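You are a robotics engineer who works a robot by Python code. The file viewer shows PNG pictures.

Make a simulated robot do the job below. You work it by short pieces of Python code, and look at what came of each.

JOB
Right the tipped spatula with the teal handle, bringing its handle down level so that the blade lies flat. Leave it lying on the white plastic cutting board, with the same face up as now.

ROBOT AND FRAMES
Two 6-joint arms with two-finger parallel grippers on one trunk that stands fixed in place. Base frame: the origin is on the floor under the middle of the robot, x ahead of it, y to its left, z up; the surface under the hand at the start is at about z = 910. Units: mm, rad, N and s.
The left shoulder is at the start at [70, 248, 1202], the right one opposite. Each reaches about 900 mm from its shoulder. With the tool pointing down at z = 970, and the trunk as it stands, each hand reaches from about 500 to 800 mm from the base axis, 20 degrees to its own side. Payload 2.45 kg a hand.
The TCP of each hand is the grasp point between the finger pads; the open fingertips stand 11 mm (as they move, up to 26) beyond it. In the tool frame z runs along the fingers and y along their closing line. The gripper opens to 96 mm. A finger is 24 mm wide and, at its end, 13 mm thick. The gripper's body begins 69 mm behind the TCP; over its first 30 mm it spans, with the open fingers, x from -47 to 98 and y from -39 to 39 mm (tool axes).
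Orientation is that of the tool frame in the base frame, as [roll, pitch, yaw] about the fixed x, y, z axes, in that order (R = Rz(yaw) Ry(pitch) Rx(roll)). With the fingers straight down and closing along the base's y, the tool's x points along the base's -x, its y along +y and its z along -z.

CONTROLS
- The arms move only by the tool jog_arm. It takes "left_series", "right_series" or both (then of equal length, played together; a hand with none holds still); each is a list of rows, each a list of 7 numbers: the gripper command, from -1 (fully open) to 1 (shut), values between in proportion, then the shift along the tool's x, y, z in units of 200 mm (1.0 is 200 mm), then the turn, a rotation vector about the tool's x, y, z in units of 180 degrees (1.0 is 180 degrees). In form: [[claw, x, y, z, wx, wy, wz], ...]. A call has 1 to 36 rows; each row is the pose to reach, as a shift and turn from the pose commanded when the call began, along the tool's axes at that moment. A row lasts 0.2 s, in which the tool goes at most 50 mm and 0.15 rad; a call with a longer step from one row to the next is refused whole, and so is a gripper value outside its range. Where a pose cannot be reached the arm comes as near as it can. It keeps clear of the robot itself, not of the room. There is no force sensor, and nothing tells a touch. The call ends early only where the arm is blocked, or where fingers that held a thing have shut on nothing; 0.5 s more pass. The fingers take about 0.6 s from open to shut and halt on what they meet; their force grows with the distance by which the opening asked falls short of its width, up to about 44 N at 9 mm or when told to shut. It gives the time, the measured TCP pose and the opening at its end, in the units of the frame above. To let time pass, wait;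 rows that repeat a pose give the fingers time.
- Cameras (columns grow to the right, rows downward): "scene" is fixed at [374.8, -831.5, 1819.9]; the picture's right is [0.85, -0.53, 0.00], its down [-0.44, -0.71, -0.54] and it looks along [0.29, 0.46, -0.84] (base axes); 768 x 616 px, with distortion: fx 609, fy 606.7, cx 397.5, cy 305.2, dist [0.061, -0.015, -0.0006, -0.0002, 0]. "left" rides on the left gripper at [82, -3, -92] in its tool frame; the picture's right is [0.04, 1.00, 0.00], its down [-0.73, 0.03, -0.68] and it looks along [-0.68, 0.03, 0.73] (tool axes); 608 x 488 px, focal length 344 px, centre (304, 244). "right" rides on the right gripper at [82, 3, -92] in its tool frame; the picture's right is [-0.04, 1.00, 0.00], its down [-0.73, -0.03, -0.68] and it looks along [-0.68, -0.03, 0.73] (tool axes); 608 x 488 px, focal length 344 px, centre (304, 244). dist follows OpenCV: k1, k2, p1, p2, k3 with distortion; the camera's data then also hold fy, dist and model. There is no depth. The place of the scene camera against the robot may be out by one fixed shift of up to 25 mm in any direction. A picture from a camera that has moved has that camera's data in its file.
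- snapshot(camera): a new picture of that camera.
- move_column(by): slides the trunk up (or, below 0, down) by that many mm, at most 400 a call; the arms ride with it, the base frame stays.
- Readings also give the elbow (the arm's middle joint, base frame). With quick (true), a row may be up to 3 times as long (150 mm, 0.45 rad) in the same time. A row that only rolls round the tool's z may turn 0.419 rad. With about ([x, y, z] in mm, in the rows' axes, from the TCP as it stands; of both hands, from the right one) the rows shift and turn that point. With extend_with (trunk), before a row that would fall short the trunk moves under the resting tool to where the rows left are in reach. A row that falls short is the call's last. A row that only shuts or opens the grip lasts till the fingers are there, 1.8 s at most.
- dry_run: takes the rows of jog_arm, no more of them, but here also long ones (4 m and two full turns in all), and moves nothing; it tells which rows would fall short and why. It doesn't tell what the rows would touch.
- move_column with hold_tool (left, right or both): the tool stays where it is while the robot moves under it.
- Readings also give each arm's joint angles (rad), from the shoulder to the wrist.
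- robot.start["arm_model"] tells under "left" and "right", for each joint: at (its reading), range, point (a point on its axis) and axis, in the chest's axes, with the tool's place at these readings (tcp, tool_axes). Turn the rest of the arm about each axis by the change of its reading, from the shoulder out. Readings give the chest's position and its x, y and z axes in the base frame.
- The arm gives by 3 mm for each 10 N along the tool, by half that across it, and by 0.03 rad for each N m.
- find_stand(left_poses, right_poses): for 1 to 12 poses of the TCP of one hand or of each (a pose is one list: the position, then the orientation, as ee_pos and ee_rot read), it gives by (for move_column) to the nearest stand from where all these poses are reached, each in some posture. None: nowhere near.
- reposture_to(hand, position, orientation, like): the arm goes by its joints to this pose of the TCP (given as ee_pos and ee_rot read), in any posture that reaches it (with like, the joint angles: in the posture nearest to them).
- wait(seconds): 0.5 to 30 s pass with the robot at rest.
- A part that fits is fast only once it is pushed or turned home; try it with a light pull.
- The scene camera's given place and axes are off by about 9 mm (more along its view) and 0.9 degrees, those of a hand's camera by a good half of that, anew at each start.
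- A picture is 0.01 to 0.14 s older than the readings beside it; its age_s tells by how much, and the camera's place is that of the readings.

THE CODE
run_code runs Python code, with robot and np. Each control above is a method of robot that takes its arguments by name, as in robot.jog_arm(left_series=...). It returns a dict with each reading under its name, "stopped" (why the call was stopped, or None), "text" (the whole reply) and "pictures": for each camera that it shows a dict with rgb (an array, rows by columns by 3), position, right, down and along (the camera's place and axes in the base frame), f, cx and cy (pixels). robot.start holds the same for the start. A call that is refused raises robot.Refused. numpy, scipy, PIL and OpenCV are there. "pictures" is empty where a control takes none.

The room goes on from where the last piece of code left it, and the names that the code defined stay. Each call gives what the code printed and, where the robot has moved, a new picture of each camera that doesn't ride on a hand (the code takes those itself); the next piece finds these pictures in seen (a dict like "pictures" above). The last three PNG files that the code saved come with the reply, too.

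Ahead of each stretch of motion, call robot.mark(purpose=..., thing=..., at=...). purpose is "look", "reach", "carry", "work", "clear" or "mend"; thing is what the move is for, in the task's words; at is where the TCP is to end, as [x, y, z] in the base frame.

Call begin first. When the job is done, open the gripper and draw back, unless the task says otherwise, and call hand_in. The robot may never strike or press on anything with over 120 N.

Request:
begin()

```text
The code runs in /workdir/runs/start0.
time_s: 0.0
left_ee_pos: [679.9, 247.6, 1057.0]
left_ee_rot: [3.138, 0.001, -3.14]
left_opening: 96.2
left_joint angles: [2.208, 0.0, 0.0, 1.176, -0.002, -1.026, 0.002]
left_elbow: [392.0, 249.1, 1401.1]
right_ee_pos: [678.3, -248.7, 1009.8]
right_ee_rot: [-3.141, 0.0, -3.141]
right_opening: 96.1
right_joint angles: [2.138, 0.0, 0.0, 1.194, 0.0, -0.939, 0.0]
right_elbow: [404.1, -246.0, 1377.3]
trunk travel left (down, up): [-686.0, 154.0]
chest position: [5.1, -0.7, 1202.5]
chest axes: [[1.0, 0.0, -0.005], [0.0, 1.0, 0.0], [0.005, 0.0, 1.0]]
at 0 s; pictures: scene
```

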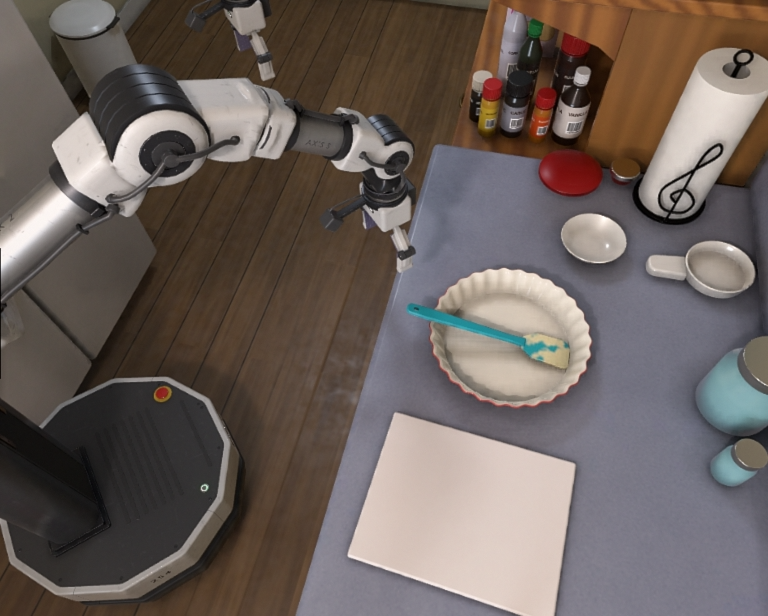

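```python
from PIL import Image
import cv2, json
print({k:v for k,v in robot.start.items() if k not in('pictures','text')})
P={}
for c in ['scene','left','right']:
    r=robot.snapshot(camera=c)
    p=r['pictures'][c]; P[c]=p
    print(c,{k:v for k,v in p.items() if k!='rgb'})
Image.fromarray(P['right']['rgb']).save('right0.png')
Image.fromarray(P['left']['rgb']).save('left0.png')
im=Image.fromarray(P['scene']['rgb']).crop((380,240,620,430)).resize((1200,950),Image.BICUBIC); im.save('crop0.png')
```

```text
{'stopped': None, 'time_s': 0.0, 'left_ee_pos': [679.9, 247.6, 1057.0], 'left_ee_rot': [3.138, 0.001, -3.14], 'left_opening': 96.2, 'left_joint angles': [2.208, 0.0, 0.0, 1.176, -0.002, -1.026, 0.002], 'left_elbow': [392.0, 249.1, 1401.1], 'right_ee_pos': [678.3, -248.7, 1009.8], 'right_ee_rot': [-3.141, 0.0, -3.141], 'right_opening': 96.1, 'right_joint angles': [2.138, 0.0, 0.0, 1.194, 0.0, -0.939, 0.0], 'right_elbow': [404.1, -246.0, 1377.3], 'trunk travel left (down, up)': [-686.0, 154.0], 'chest position': [5.1, -0.7, 1202.5], 'chest axes': [[1.0, 0.0, -0.005], [0.0, 1.0, 0.0], [0.005, 0.0, 1.0]], 'arm_model': {'left': {'at': [2.20854, -0.00017, 0.0, 1.17653, -0.00105, -1.02573, 0.00157], 'range': [[-1.15192, 2.96706], [-0.40143, 2.56563], [0.0, 0.0], [0.03491, 2.51327], [-2.86234, 2.86234], [-2.00713, 2.00713], [-3.00197, 3.00197]], 'point': [[64.0, 175.9, 0.6], [64.0, 248.3, 0.6], [154.2, 248.2, 68.1], [383.4, 248.2, 201.0], [484.9, 248.2, 177.0], [667.1, 248.2, 69.3], [667.7, 248.2, 14.3]], 'axis': [[0.0, -1.0, 0.0], [-0.5994, 0.0, 0.8005], [0.0, 0.0, 0.0], [0.0001, 1.0, 0.0001], [-0.8609, 0.0001, 0.5088], [-0.0006, -1.0, -0.0009], [-0.0112, -0.0009, 0.9999]], 'slides': [False, False, False, False, False, False, False], 'tcp': [669.4, 248.4, -137.3], 'tool_axes':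 [[-0.9999, -0.001, -0.0112], [-0.001, 1.0, 0.0009], [0.0112, 0.0009, -0.9999]]}, 'right': {'at': [2.13768, 0.0, 0.0, 1.19433, -0.00017, -0.93951, 0.0], 'range': [[-1.15192, 2.96706], [-0.40143, 2.56563], [0.0, 0.0], [0.03491, 2.51327], [-2.86234, 2.86234], [-2.00713, 2.00713], [-3.00197, 3.00197]], 'point': [[64.0, -175.9, 0.6], [64.0, -248.2, 0.6], [158.8, -248.2, 61.6], [396.8, -248.2, 177.9], [495.7, -248.2, 145.1], [667.7, -248.2, 21.7], [668.2, -248.2, -33.3]], 'axis': [[0.0, -1.0, 0.0], [0.5413, 0.0, -0.8409], [0.0, 0.0, 0.0], [0.0001, 1.0, 0.0], [0.8125, 0.0, -0.5829], [0.0, -1.0, 0.0001], [0.0089, -0.0001, -1.0]], 'slides': [False, False, False, False, False, False, False], 'tcp': [669.5, -248.3, -184.9], 'tool_axes': [[-1.0, 0.0, -0.0089], [0.0, 1.0, -0.0001], [0.0089, -0.0001, -1.0]]}}}
scene {'position': array([ 374.8, -831.5, 1819.9]), 'right': array([ 0.8494, -0.5278,  0.    ]), 'down': array([-0.4441, -0.7147, -0.5404]), 'along': array([ 0.2852,  0.459 , -0.8414]), 'f': 609.0, 'cx': 397.5, 'cy': 305.2, 'fy': 606.7, 'dist': array([ 0.061 , -0.015 , -0.0006, -0.0002,  0.    ]), 'model': 'radial', 'age_s': 0.041}
left {'position': array([ 598.9,  245.2, 1150.3]), 'right': array([-4.100e-02,  9.992e-01,  2.000e-04]), 'down': array([0.7328, 0.0299, 0.6798]), 'along': array([ 0.6792,  0.028 , -0.7334]), 'f': 343.8, 'cx': 304.0, 'cy': 244.0, 'age_s': 0.03}
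right {'position': array([ 598. , -245.9, 1101.9]), 'right': array([0.0414, 0.9991, 0.0016]), 'down': array([ 0.7339, -0.0315,  0.6785]), 'along': array([ 0.6781, -0.0269, -0.7346]), 'f': 343.8, 'cx': 304.0, 'cy': 244.0, 'age_s': 0.038}
at 0 s; pictures: right0.png, left0.png, crop0.png
```

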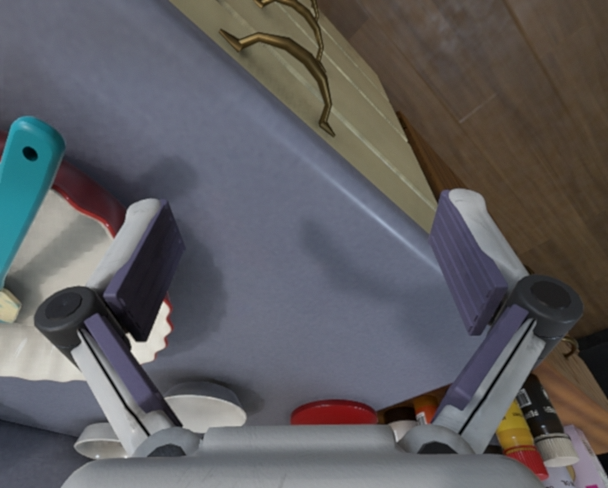

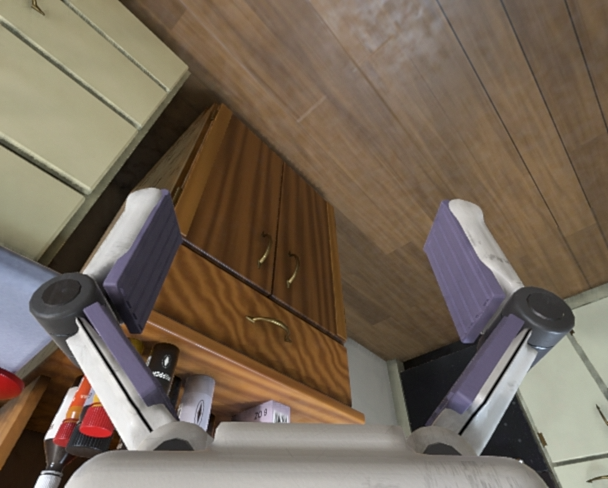

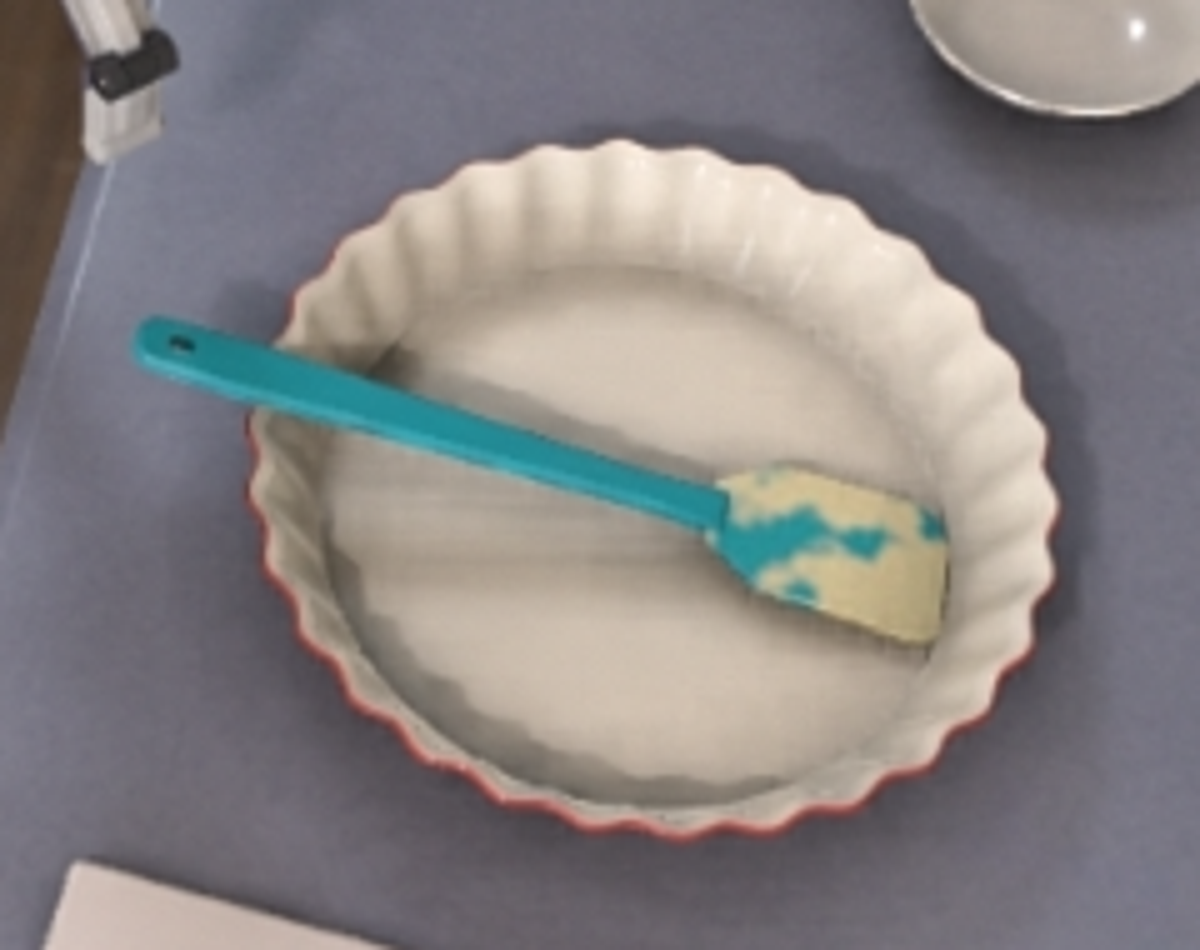

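```python
from scipy.spatial.transform import Rotation as Rot
np.set_printoptions(precision=3,suppress=True)
def ray(p,u,v):
    fy=p.get('fy',p['f'])
    if 'dist' in p:
        K=np.array([[p['f'],0,p['cx']],[0,fy,p['cy']],[0,0,1.]])
        x,y=cv2.undistortPoints(np.array([[[u,v]]],float),K,np.array(p['dist'],float))[0,0]
    else: x,y=(u-p['cx'])/p['f'],(v-p['cy'])/fy
    d=np.array(p['along'])+x*np.array(p['right'])+y*np.array(p['down'])
    return np.array(p['position'],float),d/np.linalg.norm(d)
def onz(p,u,v,z):
    o,d=ray(p,u,v); return o+d*(z-o[2])/d[2]
def proj(p,X):
    X=np.array(X,float)-p['position']; z=X@p['along']; x=X@p['right']/z; y=X@p['down']/z
    if 'dist' in p:
        k1,k2,p1,p2,k3=p['dist']; r2=x*x+y*y; g=1+k1*r2+k2*r2**2+k3*r2**3
        x,y=x*g+2*p1*x*y+p2*(r2+2*x*x), y*g+p1*(r2+2*y*y)+2*p2*x*y
    return np.array([p['cx']+p['f']*x,p['cy']+p.get('fy',p['f'])*y])
def tri(*obs):
    A=np.zeros((3,3));b=np.zeros(3);rs=[]
    for p,u,v in obs:
        o,d=ray(p,u,v);M=np.eye(3)-np.outer(d,d);A+=M;b+=M@o;rs.append((o,M))
    X=np.linalg.solve(A,b)
    return X,[np.linalg.norm(M@(X-o)) for o,M in rs]
def crop(p,box,s,name):
    im=Image.fromarray(p['rgb']).crop(box); im=im.resize((im.width*s,im.height*s),Image.BICUBIC); im.save(name)
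S=P['scene'];R0=P['right']
print('hole',tri((S,416,308.5),(R0,30,153)))
for n,uv in dict(b1=(395,412),b2=(576,463),b3=(348,555),b4=(553,620)).items(): print(n,onz(S,*uv,920))
for n,uv in dict(tip1=(569,343),tip2=(567,368),neck=(524,342)).items(): print(n,onz(S,*uv,920),onz(S,*uv,940))
for n,uv in dict(l=(430,330),r=(591,343),t=(504,268),b=(516,407)).items(): print(n,onz(S,*uv,955))
for uv in [(435,146),(298,612)]: print(onz(S,*uv,910))
print(proj(S,[678.3,-248.7-54,1009.8-11]),proj(S,[678.3,-248.7+54,1009.8-11]))
crop(R0,(0,90,200,400),4,'c1.png'); crop(S,(310,130,470,330),5,'c2.png')
```

```text
hole (array([ 682.463, -382.366,  951.232]), [np.float64(9.258071491834945), np.float64(9.258071491834897)])
b1 [ 570.534 -509.029  920.   ]
b2 [ 757.872 -720.316  920.   ]
b3 [ 405.053 -653.576  920.   ]
b4 [ 593.797 -862.199  920.   ]
tip1 [ 884.667 -557.186  920.   ] [ 873.336 -563.282  940.   ]
tip2 [ 850.976 -591.582  920.   ] [ 840.393 -596.914  940.   ]
neck [ 821.913 -516.063  920.   ] [ 811.976 -523.073  940.   ]
l [ 687.681 -429.215  955.   ]
r [ 894.756 -586.362  955.   ]
t [ 867.63  -392.168  955.   ]
b [ 723.468 -611.364  955.   ]
[963.741 -34.616 910.   ]
[ 315.173 -677.686  910.   ]
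[384.774 264.149] [352.841 222.146]
at 0 s; pictures: c1.png, c2.png
```

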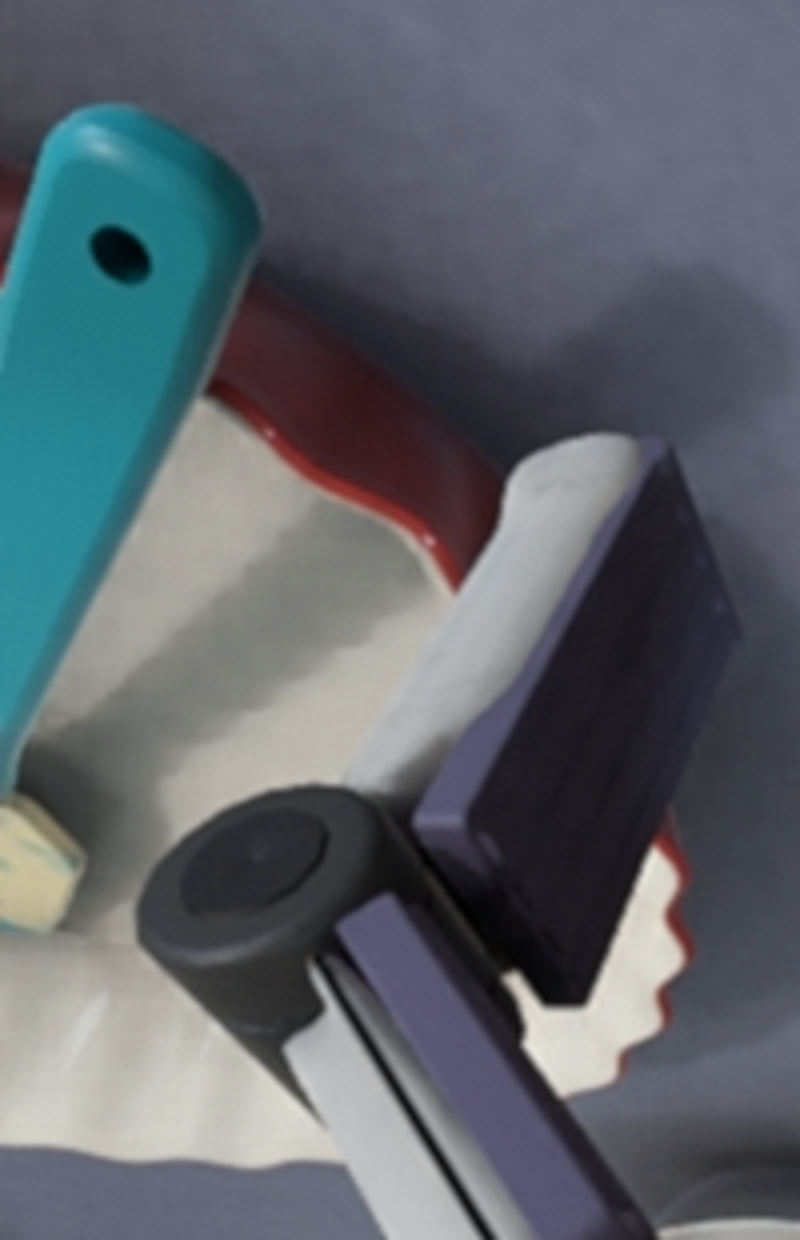

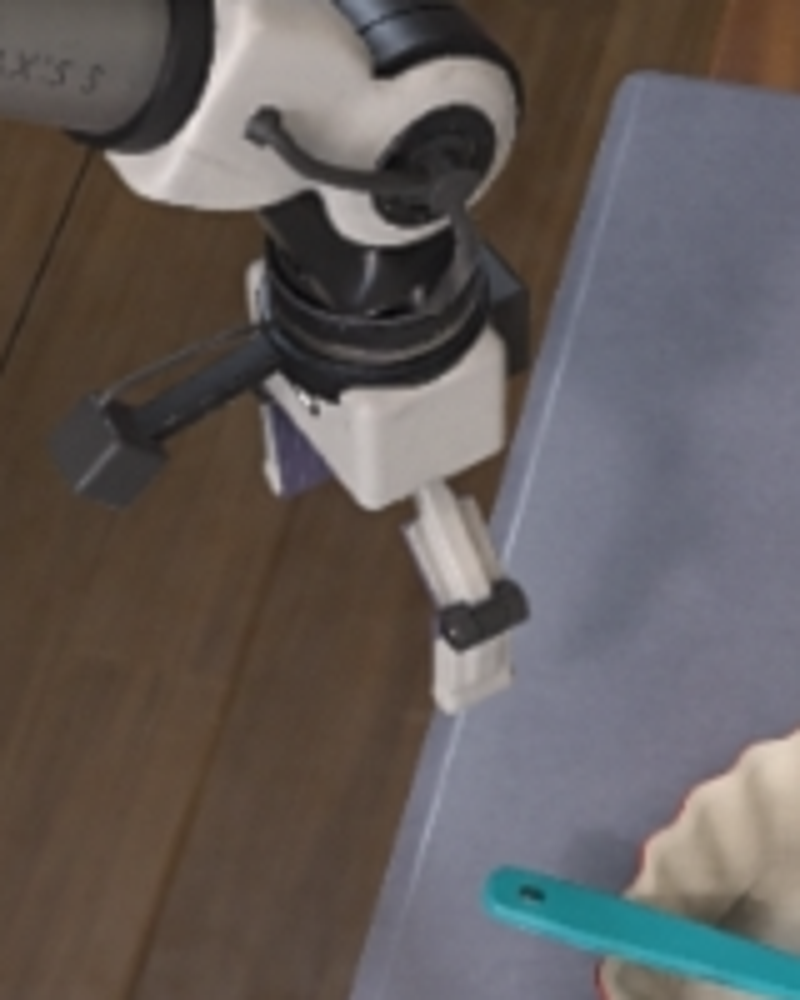

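```python
from PIL import ImageDraw
def pose(r,h='right'):
    return np.array(r[h+'_ee_pos'],float),Rot.from_euler('xyz',r[h+'_ee_rot']).as_matrix()
def overlay(p,box,s,pts,name,lines=()):
    im=Image.fromarray(p['rgb']).crop(box); im=im.resize((im.width*s,im.height*s),Image.BICUBIC); d=ImageDraw.Draw(im)
    f=lambda X:tuple((proj(p,X)+0.5-np.array(box[:2]))*s)
    for X in pts:
        u,v=f(X); d.ellipse([u-3,v-3,u+3,v+3],outline='red')
    for L in lines: d.line([f(X) for X in L],fill='yellow')
    im.save(name)
for h,box in (('right',(310,150,450,290)),('left',(170,0,310,110))):
    t,R=pose(robot.start,h)
    pts=[t+R@np.array([x,y,11]) for x in(-12,12) for y in(-61,-48,48,61)]+[t+R@np.array([82,0,-92])]
    overlay(S,box,7,pts,h+'_o.png')
    print([proj(S,X) for X in pts])
```

```text
[array([393.087, 263.943]), array([389.035, 258.688]), array([360.473, 221.632]), array([356.778, 216.836]), array([380.808, 270.054]), array([376.8  , 264.729]), array([348.546, 227.187]), array([344.892, 222.331]), array([319.496, 222.685])]
[array([260.975,  76.638]), array([258.102,  72.965]), array([237.642,  46.802]), array([234.969,  43.384]), array([249.736,  80.755]), array([246.897,  77.041]), array([226.679,  50.592]), array([224.038,  47.137]), array([187.674,  25.966])]
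at 0 s; pictures: right_o.png, left_o.png
```

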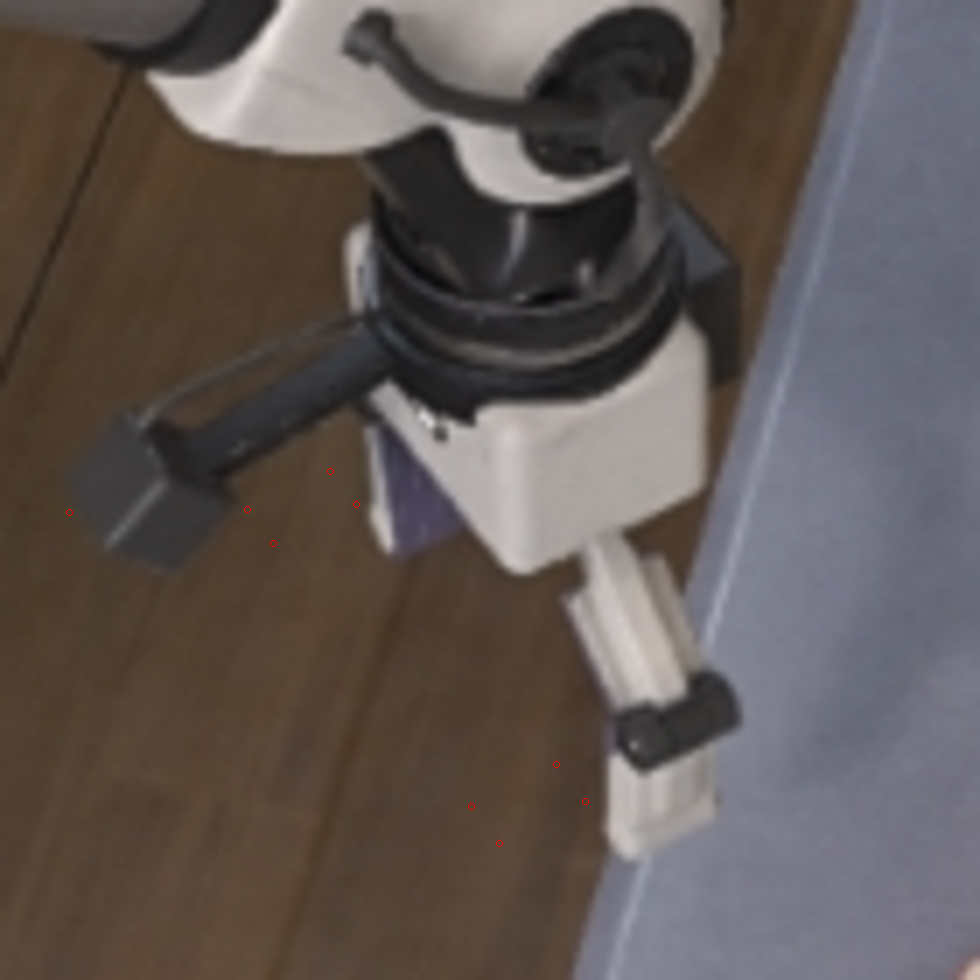

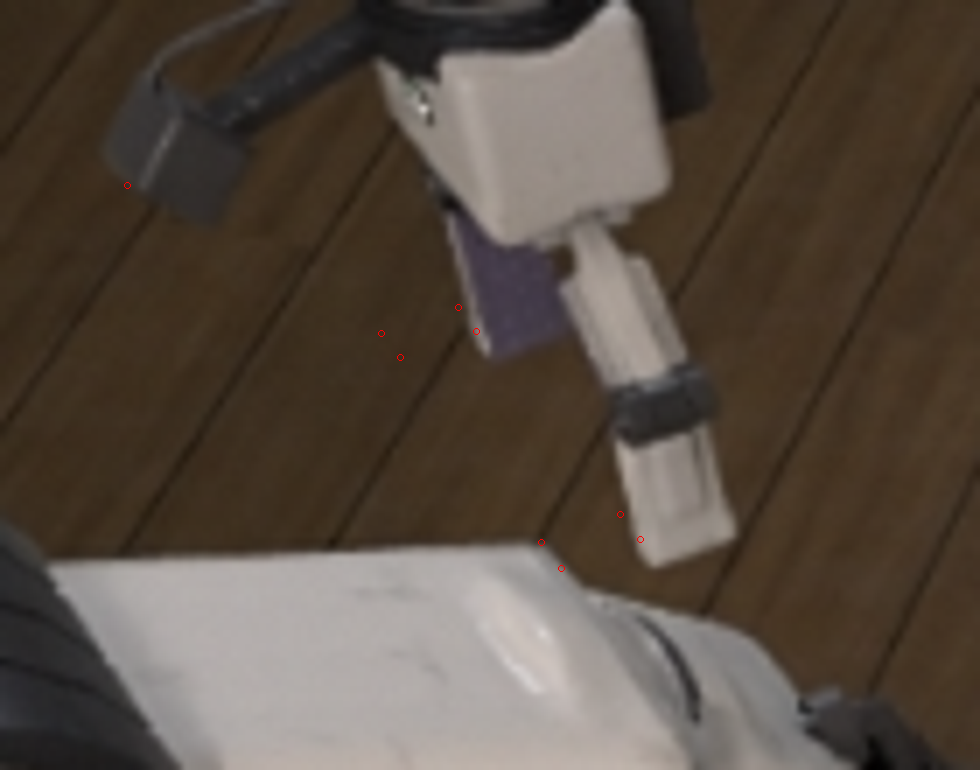

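```python
from scipy.optimize import least_squares
def adj(p,dt,dr):
    q=dict(p); Rr=Rot.from_rotvec(dr).as_matrix()
    q['position']=np.array(p['position'])+dt
    for k in('right','down','along'): q[k]=Rr@np.array(p[k])
    return q
tr,Rr=pose(robot.start,'right'); tl,Rl=pose(robot.start,'left')
known=[(tr+Rr@np.array([12,-61,11]),(310+628/7-.5,150+862/7-.5)),(tr+Rr@np.array([-12,-61,11]),(310+716/7-.5,150+818/7-.5)),(tr+Rr@np.array([12,48,11]),(310+398/7-.5,150+558/7-.5)),
(tl+Rl@np.array([12,-61,11]),(170+654/7-.5,569/7-.5)),(tl+Rl@np.array([-12,-61,11]),(170+737/7-.5,538/7-.5)),(tl+Rl@np.array([12,48,11]),(170+496/7-.5,360/7-.5))]
def res(x):
    q=adj(S,x[:3],x[3:6]); r=[]
    for X,uv in known: r+=list((proj(q,X)-uv)/0.8)
    r+=list((proj(q,x[6:9])-(415.7,308.3))/0.6)+list((proj(R0,x[6:9])-(29.8,153.2))/4)
    r+=list(x[:3]/15)+list(x[3:6]/0.01)
    return r
s=least_squares(res,np.r_[np.zeros(6),680,-380,960]); print(s.x,np.array(s.fun))
S1=adj(S,s.x[:3],s.x[3:6])
for n,uv in dict(b1=(395,412),b2=(576,463),b3=(348,555),b4=(553,620)).items(): print(n,onz(S1,*uv,920))
for n,uv in dict(tip1=(569,343),tip2=(567,368),neck=(524,342)).items(): print(n,onz(S1,*uv,920),onz(S1,*uv,940))
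for n,uv in dict(l=(430,330),r=(591,343),t=(504,268),b=(516,407)).items(): print(n,onz(S1,*uv,955))
print('blade corner',tri((S1,535,332.3),(R0,21,305)), tri((S1,523.5,336),(R0,5,288)))
```

```text
[ -12.541   25.434  -10.831    0.003    0.007    0.001  663.404 -365.501
  967.166] [ 0.043  0.087 -0.207  0.078 -0.886 -0.101  0.945  0.228  0.227  0.445
 -0.572 -0.453  0.254 -0.233 -0.073 -0.555 -0.836  1.696 -0.722  0.283
  0.721  0.066]
b1 [ 548.917 -485.004  920.   ]
b2 [ 733.231 -693.757  920.   ]
b3 [ 385.63  -627.689  920.   ]
b4 [ 571.842 -833.687  920.   ]
tip1 [ 857.808 -533.076  920.   ] [ 846.661 -539.217  940.   ]
tip2 [ 824.726 -566.934  920.   ] [ 814.322 -572.313  940.   ]
neck [ 796.255 -492.421  920.   ] [ 786.492 -499.477  940.   ]
l [ 664.417 -406.703  955.   ]
r [ 867.605 -562.096  955.   ]
t [ 841.2   -370.648  955.   ]
b [ 699.525 -586.517  955.   ]
blade corner (array([ 819.571, -489.929,  926.348]), [np.float64(0.5229962357905609), np.float64(0.522996235790003)]) (array([ 796.738, -486.792,  928.595]), [np.float64(1.6194666083184066), np.float64(1.6194666083182763)])
at 0 s; pictures: none, as the robot has not moved
```

```python
from scipy.spatial.transform import Slerp
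def toolR(yaw,pitch,roll=0):
    # yaw: heading of -x tool (deg); pitch: fingers lean forward along the heading
    return (Rot.from_euler('z',yaw,degrees=True)*Rot.from_euler('x',roll,degrees=True)*Rot.from_euler('y',-pitch,degrees=True)).as_matrix()@np.diag([-1.,1,-1])
def claw(w): return float(np.clip(1-2*w/96,-1,1))
def mkrows(cur,seq):
    t0,R0_=cur; rows=[]
    for g,t,R in seq:
        rows.append([float(g)]+list(map(float,R0_.T@(np.array(t)-t0)/200))+list(map(float,Rot.from_matrix(R0_.T@R).as_rotvec()/np.pi)))
    return rows
cur=pose(robot.start)
hole=np.array([663.4,-365.5,967]); d=np.array([np.cos(np.radians(-46)),np.sin(np.radians(-46)),0])
for s_,th in((70,0),(85,0),(85,4),(100,4),(100,8),(115,8)):
    g=hole+d*s_; g[2]=967-0.19*s_+15
    r=robot.dry_run(right_series=mkrows(cur,[(0,g+[0,0,65],toolR(-46,th)),(0,g,toolR(-46,th))]))
    print(s_,th,g,r['text'])
for yaw in(-15,-48,-80):
    dd=np.array([np.cos(np.radians(yaw)),np.sin(np.radians(yaw)),0])
    g=np.array([560,-660,948.])-40*dd
    r=robot.dry_run(right_series=mkrows(cur,[(0,g+[0,0,65],toolR(yaw,15)),(0,g,toolR(yaw,15))]))
    print(yaw,r['text'])
```

```text
70 0 [ 712.026 -415.854  968.7  ] every row is in reach
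85 0 [ 722.446 -426.644  965.85 ] every row is in reach
85 4 [ 722.446 -426.644  965.85 ] every row is in reach
100 4 [ 732.866 -437.434  963.   ] every row is in reach
100 8 [ 732.866 -437.434  963.   ] every row is in reach
115 8 [ 743.286 -448.224  960.15 ] every row is in reach
-15 every row is in reach
-48 every row is in reach
-80 every row is in reach
at 0 s; pictures: scene
```

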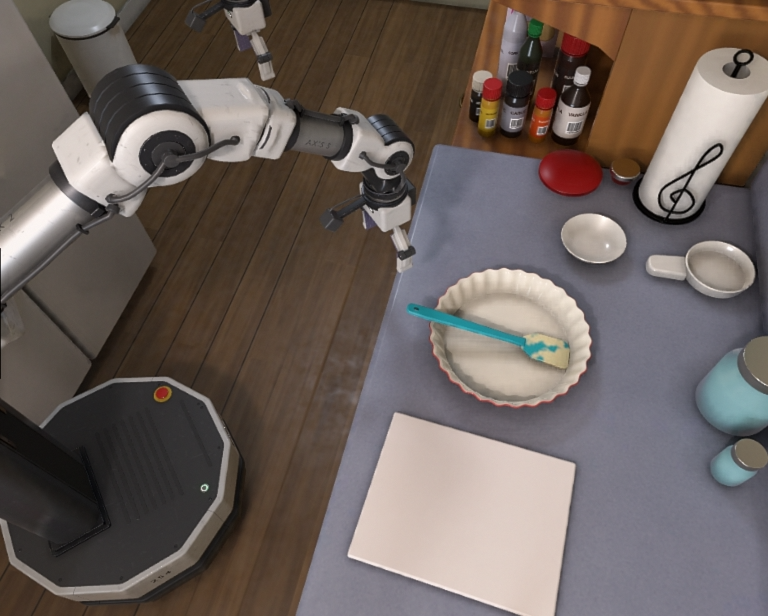

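```python
M=robot.start['arm_model']['right']
def fk(q,r=robot.start):
    t=np.array(M['tcp'],float); R=np.array(M['tool_axes'],float).T
    for i in range(6,-1,-1):
        a=np.array(M['axis'][i],float)
        if not a.any(): continue
        Q=Rot.from_rotvec(a/np.linalg.norm(a)*(q[i]-M['at'][i])).as_matrix(); p=np.array(M['point'][i])
        t=p+Q@(t-p); R=Q@R
    C=np.array(r['chest axes']).T
    return np.array(r['chest position'])+C@t,C@R
def ik(t,R):
    def f(q):
        a,B=fk(q); return np.r_[a-t,200*Rot.from_matrix(R.T@B).as_rotvec(),q[2]]
    s=least_squares(f,M['at']); return s.x,np.abs(s.fun).max()
print(fk(robot.start['right_joint angles']))
for s_,th in((70,-5),(70,0),(80,-5),(80,0),(90,0),(90,3),(100,4),(115,8)):
    g=hole+d*s_; g[2]=967-0.19*s_+15
    print(s_,th,ik(g,toolR(-46,th)))
for yaw in(-15,-48,-80):
    dd=np.array([np.cos(np.radians(yaw)),np.sin(np.radians(yaw)),0])
    print(yaw,ik(np.array([560,-660,948.])-45*dd,toolR(yaw,11)))
```

```text
(array([ 673.961, -248.972, 1014.536]), array([[-1.   ,  0.   ,  0.005],
       [ 0.   ,  1.   ,  0.   ],
       [-0.005,  0.   , -1.   ]]))
70 -5 (array([ 1.77 ,  0.275,  0.   ,  0.515, -0.01 , -1.323,  0.537]), np.float64(1.0231815394945443e-12))
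70 0 (array([ 1.867,  0.268,  0.   ,  0.723, -0.085, -1.135,  0.582]), np.float64(2.6018583057735987e-14))
80 -5 (array([ 1.655,  0.277, -0.   ,  0.276,  0.021, -1.451,  0.524]), np.float64(4.547473508864641e-13))
80 0 (array([ 1.816,  0.272, -0.   ,  0.619, -0.07 , -1.189,  0.564]), np.float64(3.5586135232049777e-13))
90 0 (array([ 1.749,  0.276,  0.   ,  0.481, -0.051, -1.262,  0.547]), np.float64(1.1368683772161603e-13))
90 3 (array([ 1.816,  0.272, -0.   ,  0.627, -0.102, -1.137,  0.578]), np.float64(2.2737367544323206e-13))
100 4 (array([ 1.776,  0.274, -0.   ,  0.546, -0.099, -1.164,  0.569]), np.float64(1.2505552149377763e-12))
115 8 (array([ 1.763,  0.274, -0.   ,  0.533, -0.137, -1.106,  0.584]), np.float64(3.240074875066057e-12))
-15 (array([ 2.38 ,  1.009,  0.   ,  1.398, -0.911, -0.719,  0.092]), np.float64(2.864908310584724e-11))
-48 (array([ 2.325,  0.892, -0.   ,  1.439, -0.987, -0.704,  0.837]), np.float64(1.1368683772161603e-13))
-80 (array([ 2.209,  0.751, -0.   ,  1.328, -0.838, -0.772,  1.35 ]), np.float64(3.410605131648481e-13))
at 0 s; pictures: none, as the robot has not moved
```

```python
def ease(u): return u*u*(3-2*u)
def bez(pts,u):
    pts=[np.array(p,float) for p in pts]
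    while len(pts)>1: pts=[(1-u)*a+u*b for a,b in zip(pts[:-1],pts[1:])]
    return pts[0]
def slerp(A,B,u): return A@Rot.from_rotvec(u*Rot.from_matrix(A.T@B).as_rotvec()).as_matrix()
via=hole+d*38; via[2]=1030
Rg=toolR(-46,0); n=9
seq=[]
for i in range(1,n+1):
    u=ease(i/n)
    seq.append((claw(96+(50-96)*min(1,i/6)),bez([cur[0],[672,-330,1042],via],u),slerp(cur[1],Rg,u)))
robot.mark(purpose='reach',thing='spatula with the teal handle',at=[float(x) for x in via])
r1=robot.jog_arm(right_series=mkrows(cur,seq)); print(r1['text'])
q=robot.snapshot(camera='right'); R1=q['pictures']['right']; print(q['text'])
crop(R1,(0,0,608,488),2,'r1.png')
```

```text
time_s: 3.2
left_ee_pos: [680.1, 247.9, 1057.8]
left_ee_rot: [3.138, -0.001, -3.14]
left_opening: 96.2
left_joint angles: [2.208, 0.0, 0.0, 1.175, 0.0, -1.028, 0.002]
left_elbow: [391.5, 248.0, 1397.2]
right_ee_pos: [688.2, -392.3, 1030.9]
right_ee_rot: [-3.141, -0.004, 2.337]
right_opening: 49.9
right_joint angles: [2.112, 0.257, 0.0, 1.025, -0.148, -1.077, 0.654]
right_elbow: [399.3, -345.6, 1366.3]
right joints allow a turn about the tool's z of: [2.269, -3.665]
trunk travel left (down, up): [-686.0, 154.0]
chest position: [5.6, -0.2, 1200.2]
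chest axes: [[1.0, 0.0, -0.0049], [0.0, 1.0, 0.0006], [0.0049, -0.0006, 1.0]]
taken
at 3 s; pictures: scene, r1.png
```

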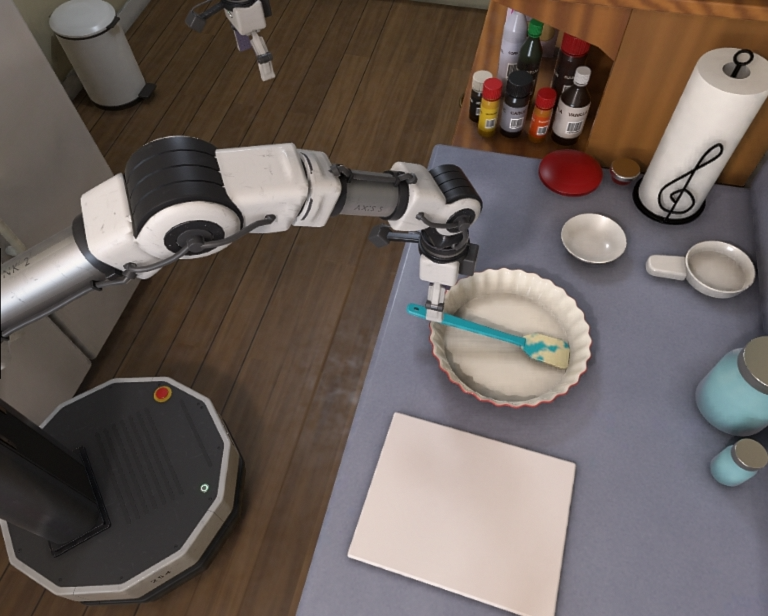

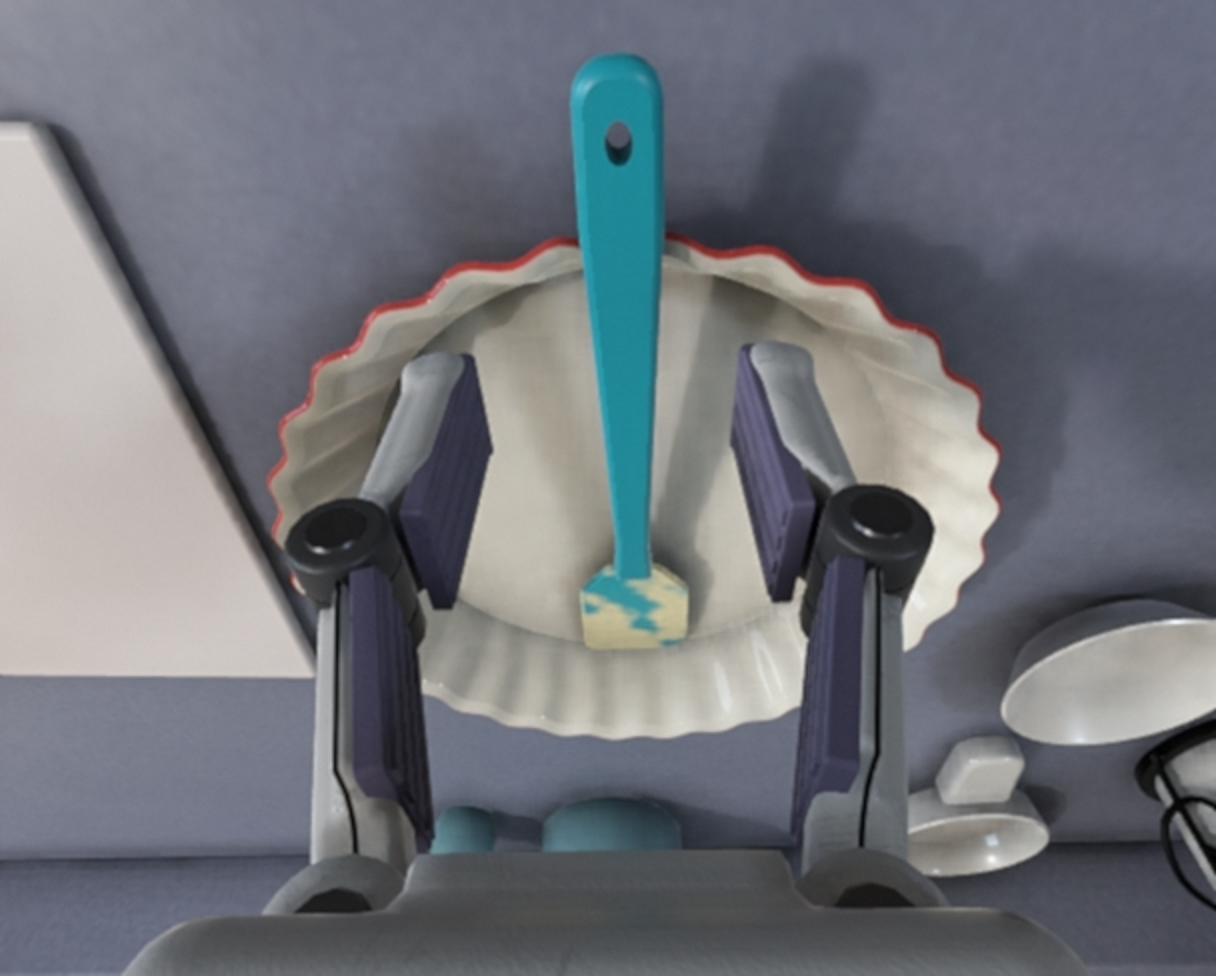

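```python
Sb=seen['scene']
crop(R1,(260,15,360,135),8,'a.png'); crop(R1,(195,160,425,340),5,'b.png'); crop(Sb,(395,280,595,400),6,'c.png')
```

```text
at 3 s; pictures: a.png, b.png, c.png
```

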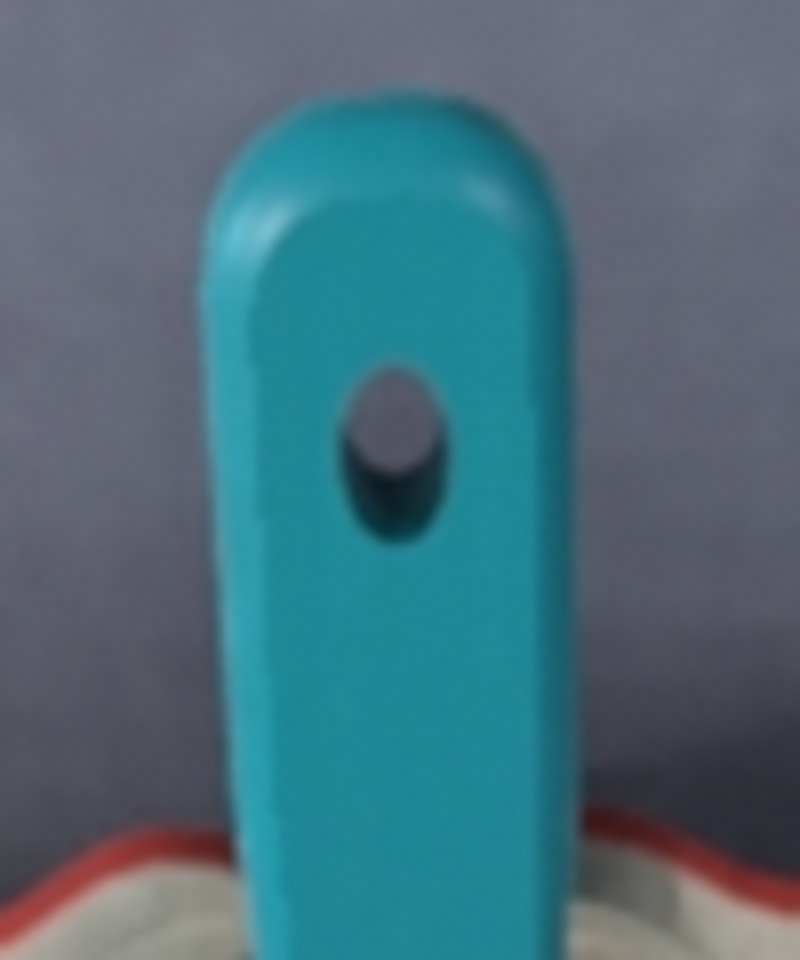

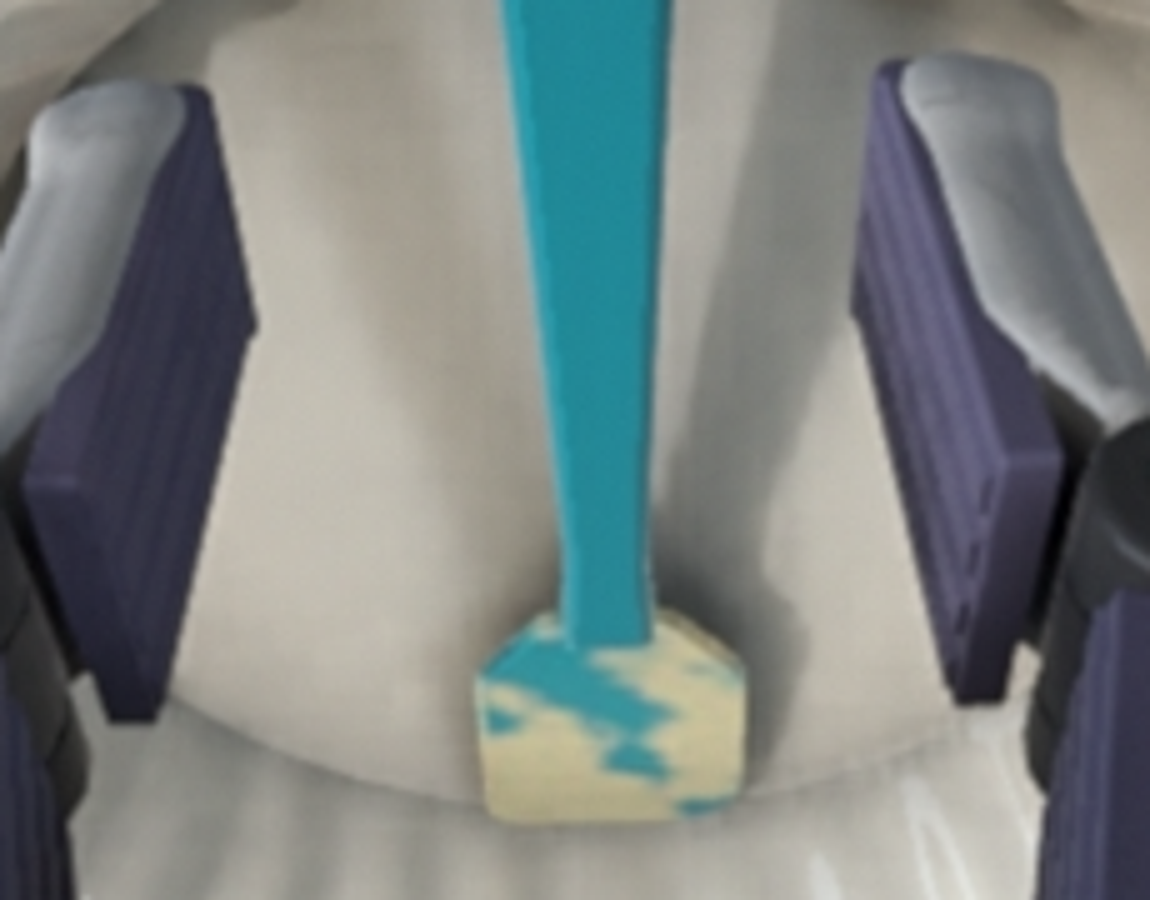

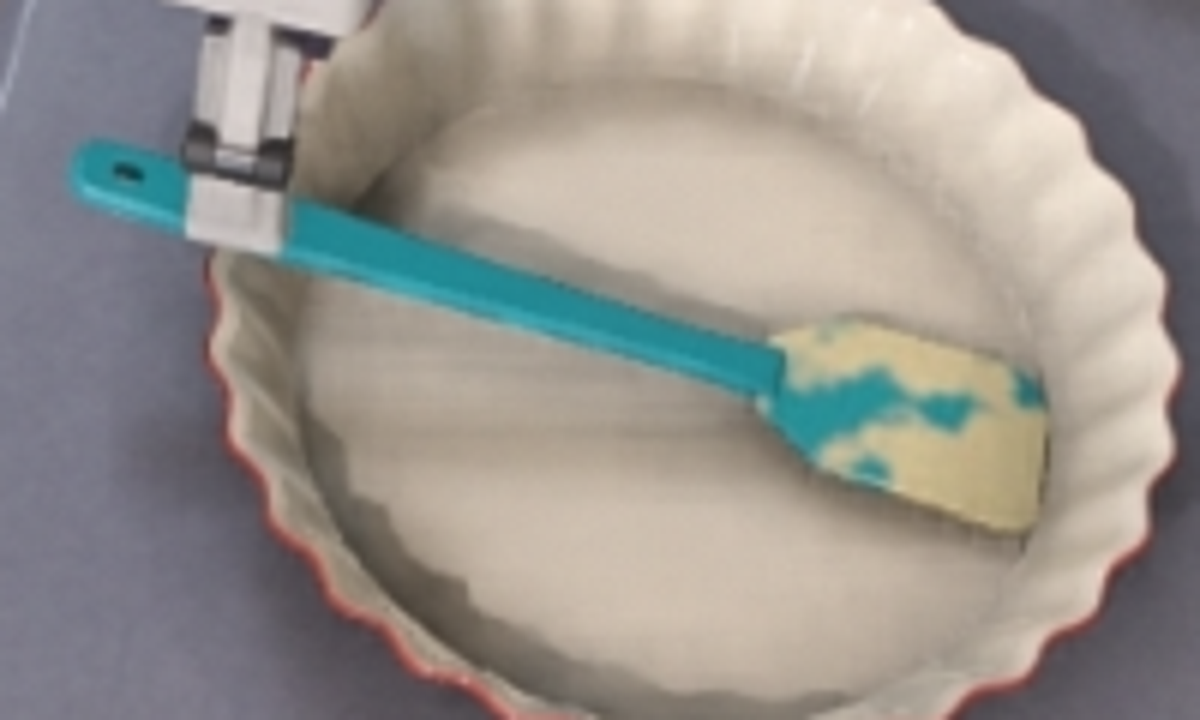

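```python
def sheet(items,name):
    ims=[Image.fromarray(p['rgb']).crop(b).resize(((b[2]-b[0])*s,(b[3]-b[1])*s),Image.BICUBIC) for p,b,s in items]
    W=sum(i.width for i in ims);H=max(i.height for i in ims);o=Image.new('RGB',(W,H));x=0
    for i in ims:o.paste(i,(x,0));x+=i.width
    o.save(name)
sheet([(R1,(0,45,50,95),10),(R1,(125,305,175,355),10)],'a2.png')
sheet([(Sb,(380,400,420,440),10),(Sb,(555,445,595,485),10),(Sb,(335,535,375,575),10)],'b2.png')
sheet([(R0,(100,180,200,350),5),(R0,(420,180,520,350),5)],'c2.png')
```

```text
at 3 s; pictures: a2.png, b2.png, c2.png
```

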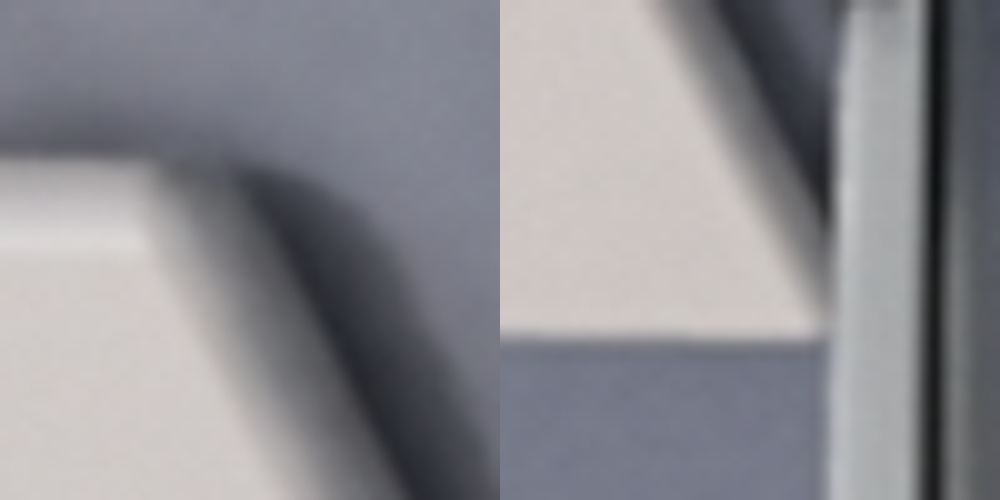

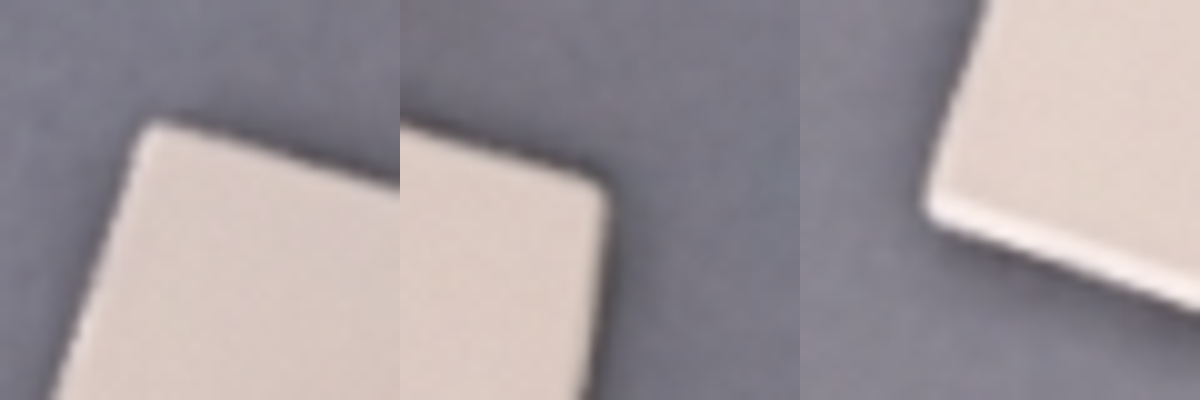

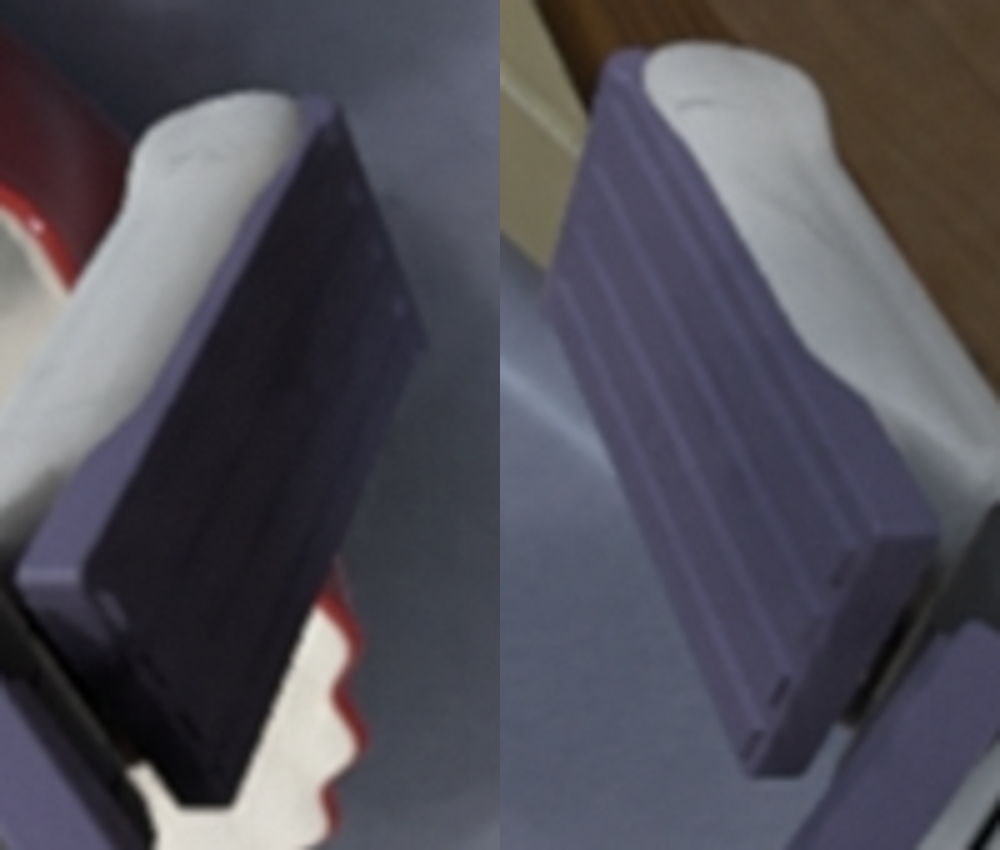

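```python
T0=pose(robot.start); T1=pose(r1)
def handcam(p,T,x): return adj(p,T[1]@x[:3],T[1]@x[3:6])
sc=lambda x,y:(395+x/6,280+y/6); h1=lambda x,y:(195+x/5,160+y/5)
pads={'R0':(96.1,[(166.6,199.4),(186,248.6),(116.4,295.4),(146.4,341.6),(441.6,190.4),(428.4,242),(494.4,287.6),(470.4,335.6)]),
'R1':(49.9,[h1(*a) for a in[(208,88),(258,325),(80,483),(156,722),(876,63),(851,310),(1005,462),(958,704)]])}
feat={'hole':(.6,{'S':sc(128,172),'R0':(30.25,153.75),'R1':(309.25,71.9)}),
'neck':(.8,{'S':sc(779,367),'R1':h1(612,643)}),'spotc':(.7,{'S':sc(945,410),'R1':h1(634,760)}),
'spotl':(.7,{'S':sc(868,468),'R1':h1(503,719)}),'spotr':(.8,{'S':sc(1027,388),'R1':h1(700,807)}),
'shr':(1,{'S':sc(858,316),'R1':h1(745,672),'R0':(21.2,307)}),'shl':(1,{'S':sc(812,462),'R1':h1(478,680)}),
'tipl':(1,{'S':sc(1027,532),'R1':h1(492,820)}),
'b1':(1.5,{'S':(395.3,412.4),'R1':(15.5,67)}),'b2':(1,{'S':(575.8,463.5),'R1':(158,339)})}
names=list(feat); raw={'S':S,'R0':R0,'R1':R1}; TT={'R0':T0,'R1':T1}
def cams(x):
    c={'S':adj(S,x[:3],x[3:6])}
    for k in TT: c[k]=handcam(raw[k],TT[k],x[6:12])
    return c
def res(x):
    c=cams(x); hw,L,z0,z1=x[12:16]; r=[]
    for X,uv in known: r+=list((proj(c['S'],X)-np.array(uv)-.5)/1.0)
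    for xx,uv in((12,sc(186,239)),(-12,sc(281,256))): r+=list((proj(c['S'],T1[0]+T1[1]@np.array([xx,-38,z1]))-uv)/1.0)
    for k,zt in(('R0',z0),('R1',z1)):
        w,uvs=pads[k]; i=0
        for sy in(-1,1):
            for zz in(zt,zt-L):
                for xx in(hw,-hw):
                    r+=list((proj(c[k],TT[k][0]+TT[k][1]@np.array([xx,sy*w/2,zz]))-uvs[i])/1.5); i+=1
    for j,nm in enumerate(names):
        sg,o=feat[nm]
        for k,uv in o.items(): r+=list((proj(c[k],x[16+3*j:19+3*j])-uv)/sg)
    r+=list(x[:3]/15)+list(x[3:6]/0.01)+list(x[6:9]/3)+list(x[9:12]/0.006)+[(hw-11.5)/1,(z0-11)/0.7]
    return np.array(r)
x0=np.r_[s.x[:6],np.zeros(6),11.5,38,11,22,np.concatenate([tri(*[((S1 if k=='S' else raw[k]),*uv) for k,uv in feat[nm][1].items()])[0] for nm in names])]
B=least_squares(res,x0,x_scale='jac'); sd=np.sqrt(np.diag(np.linalg.inv(B.jac.T@B.jac)))
print(B.x[:16],sd[:16]); print(np.round(B.fun,1))
F={nm:B.x[16+3*j:19+3*j] for j,nm in enumerate(names)}
for j,nm in enumerate(names): print(nm,F[nm],sd[16+3*j:19+3*j],T1[1].T@(F[nm]-T1[0]))
C=cams(B.x)
a=F['neck']-F['hole']; print('yaw',np.degrees(np.arctan2(a[1],a[0])),'tilt',np.degrees(np.arcsin(a[2]/np.linalg.norm(a))),np.linalg.norm(a))
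```

```text
[ -6.13   25.063 -15.758   0.008   0.012   0.003  -1.625   0.363   4.725
   0.001  -0.      0.     11.422  42.521  10.803  25.585] [6.341 3.053 8.46  0.006 0.006 0.003 0.435 0.457 0.845 0.003 0.004 0.003
 0.174 0.398 0.66  0.738]
[ 0.   0.3 -0.1  0.2 -0.8 -0.   0.6  0.1  0.1  0.3 -0.5 -0.3  0.4 -0.2
 -0.1  0.2 -1.6 -0.4 -2.2 -1.2 -1.1  0.1 -0.1  1.3  1.9 -1.1  1.3 -2.1
  1.1 -1.8 -0.4  0.1  1.3  1.   0.6 -0.   4.5  0.7  3.8  0.7 -0.6  1.5
 -0.5 -0.2 -4.4  0.6 -4.1  1.   0.3 -0.7 -0.2 -0.6  0.4  0.3 -0.2  0.2
  0.1  0.1  0.  -0.1 -0.  -0.   0.3 -0.4 -0.2 -0.2 -0.2  0.4  0.2  0.2
 -0.9  1.  -0.   0.9  0.5 -0.   0.2 -0.3 -0.1 -0.1  0.1 -0.1 -0.1 -0.1
  0.3 -0.  -0.  -0.1 -0.1  0.1  0.   0.  -0.4  1.7 -1.1  0.8  1.2  0.3
 -0.5  0.1  1.6  0.2 -0.   0.  -0.1 -0.3]
hole [ 664.829 -363.244  965.279] [0.434 0.397 1.051] [36.879  3.347 65.767]
neck [ 792.196 -492.757  929.758] [1.743 1.534 2.161] [-144.899    5.336  100.56 ]
spotc [ 827.092 -523.55   919.976] [2.019 1.733 2.241] [-191.322    9.135  110.155]
spotl [ 797.079 -527.381  923.279] [1.721 1.706 2.14 ] [-173.259  -15.15   106.938]
spotr [ 851.398 -529.28   916.655] [2.342 1.872 2.415] [-212.318   22.676  113.383]
shr [ 821.967 -489.445  922.787] [1.961 1.669 2.01 ] [-163.184   29.088  107.443]
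shl [ 784.126 -518.99   926.168] [1.817 1.844 2.359] [-158.219  -18.666  104.111]
tipl [ 824.229 -562.524  915.071] [2.219 2.194 2.56 ] [-217.439  -19.95   114.972]
b1 [ 551.684 -480.822  912.686] [1.151 1.807 2.735] [  30.404 -159.678  118.432]
b2 [ 735.526 -689.183  910.99 ] [1.579 2.937 2.58 ] [-247.212 -171.688  119.024]
yaw -45.478767833926376 tilt -11.06439119093298 185.0883873592686
at 3 s; pictures: none, as the robot has not moved
```

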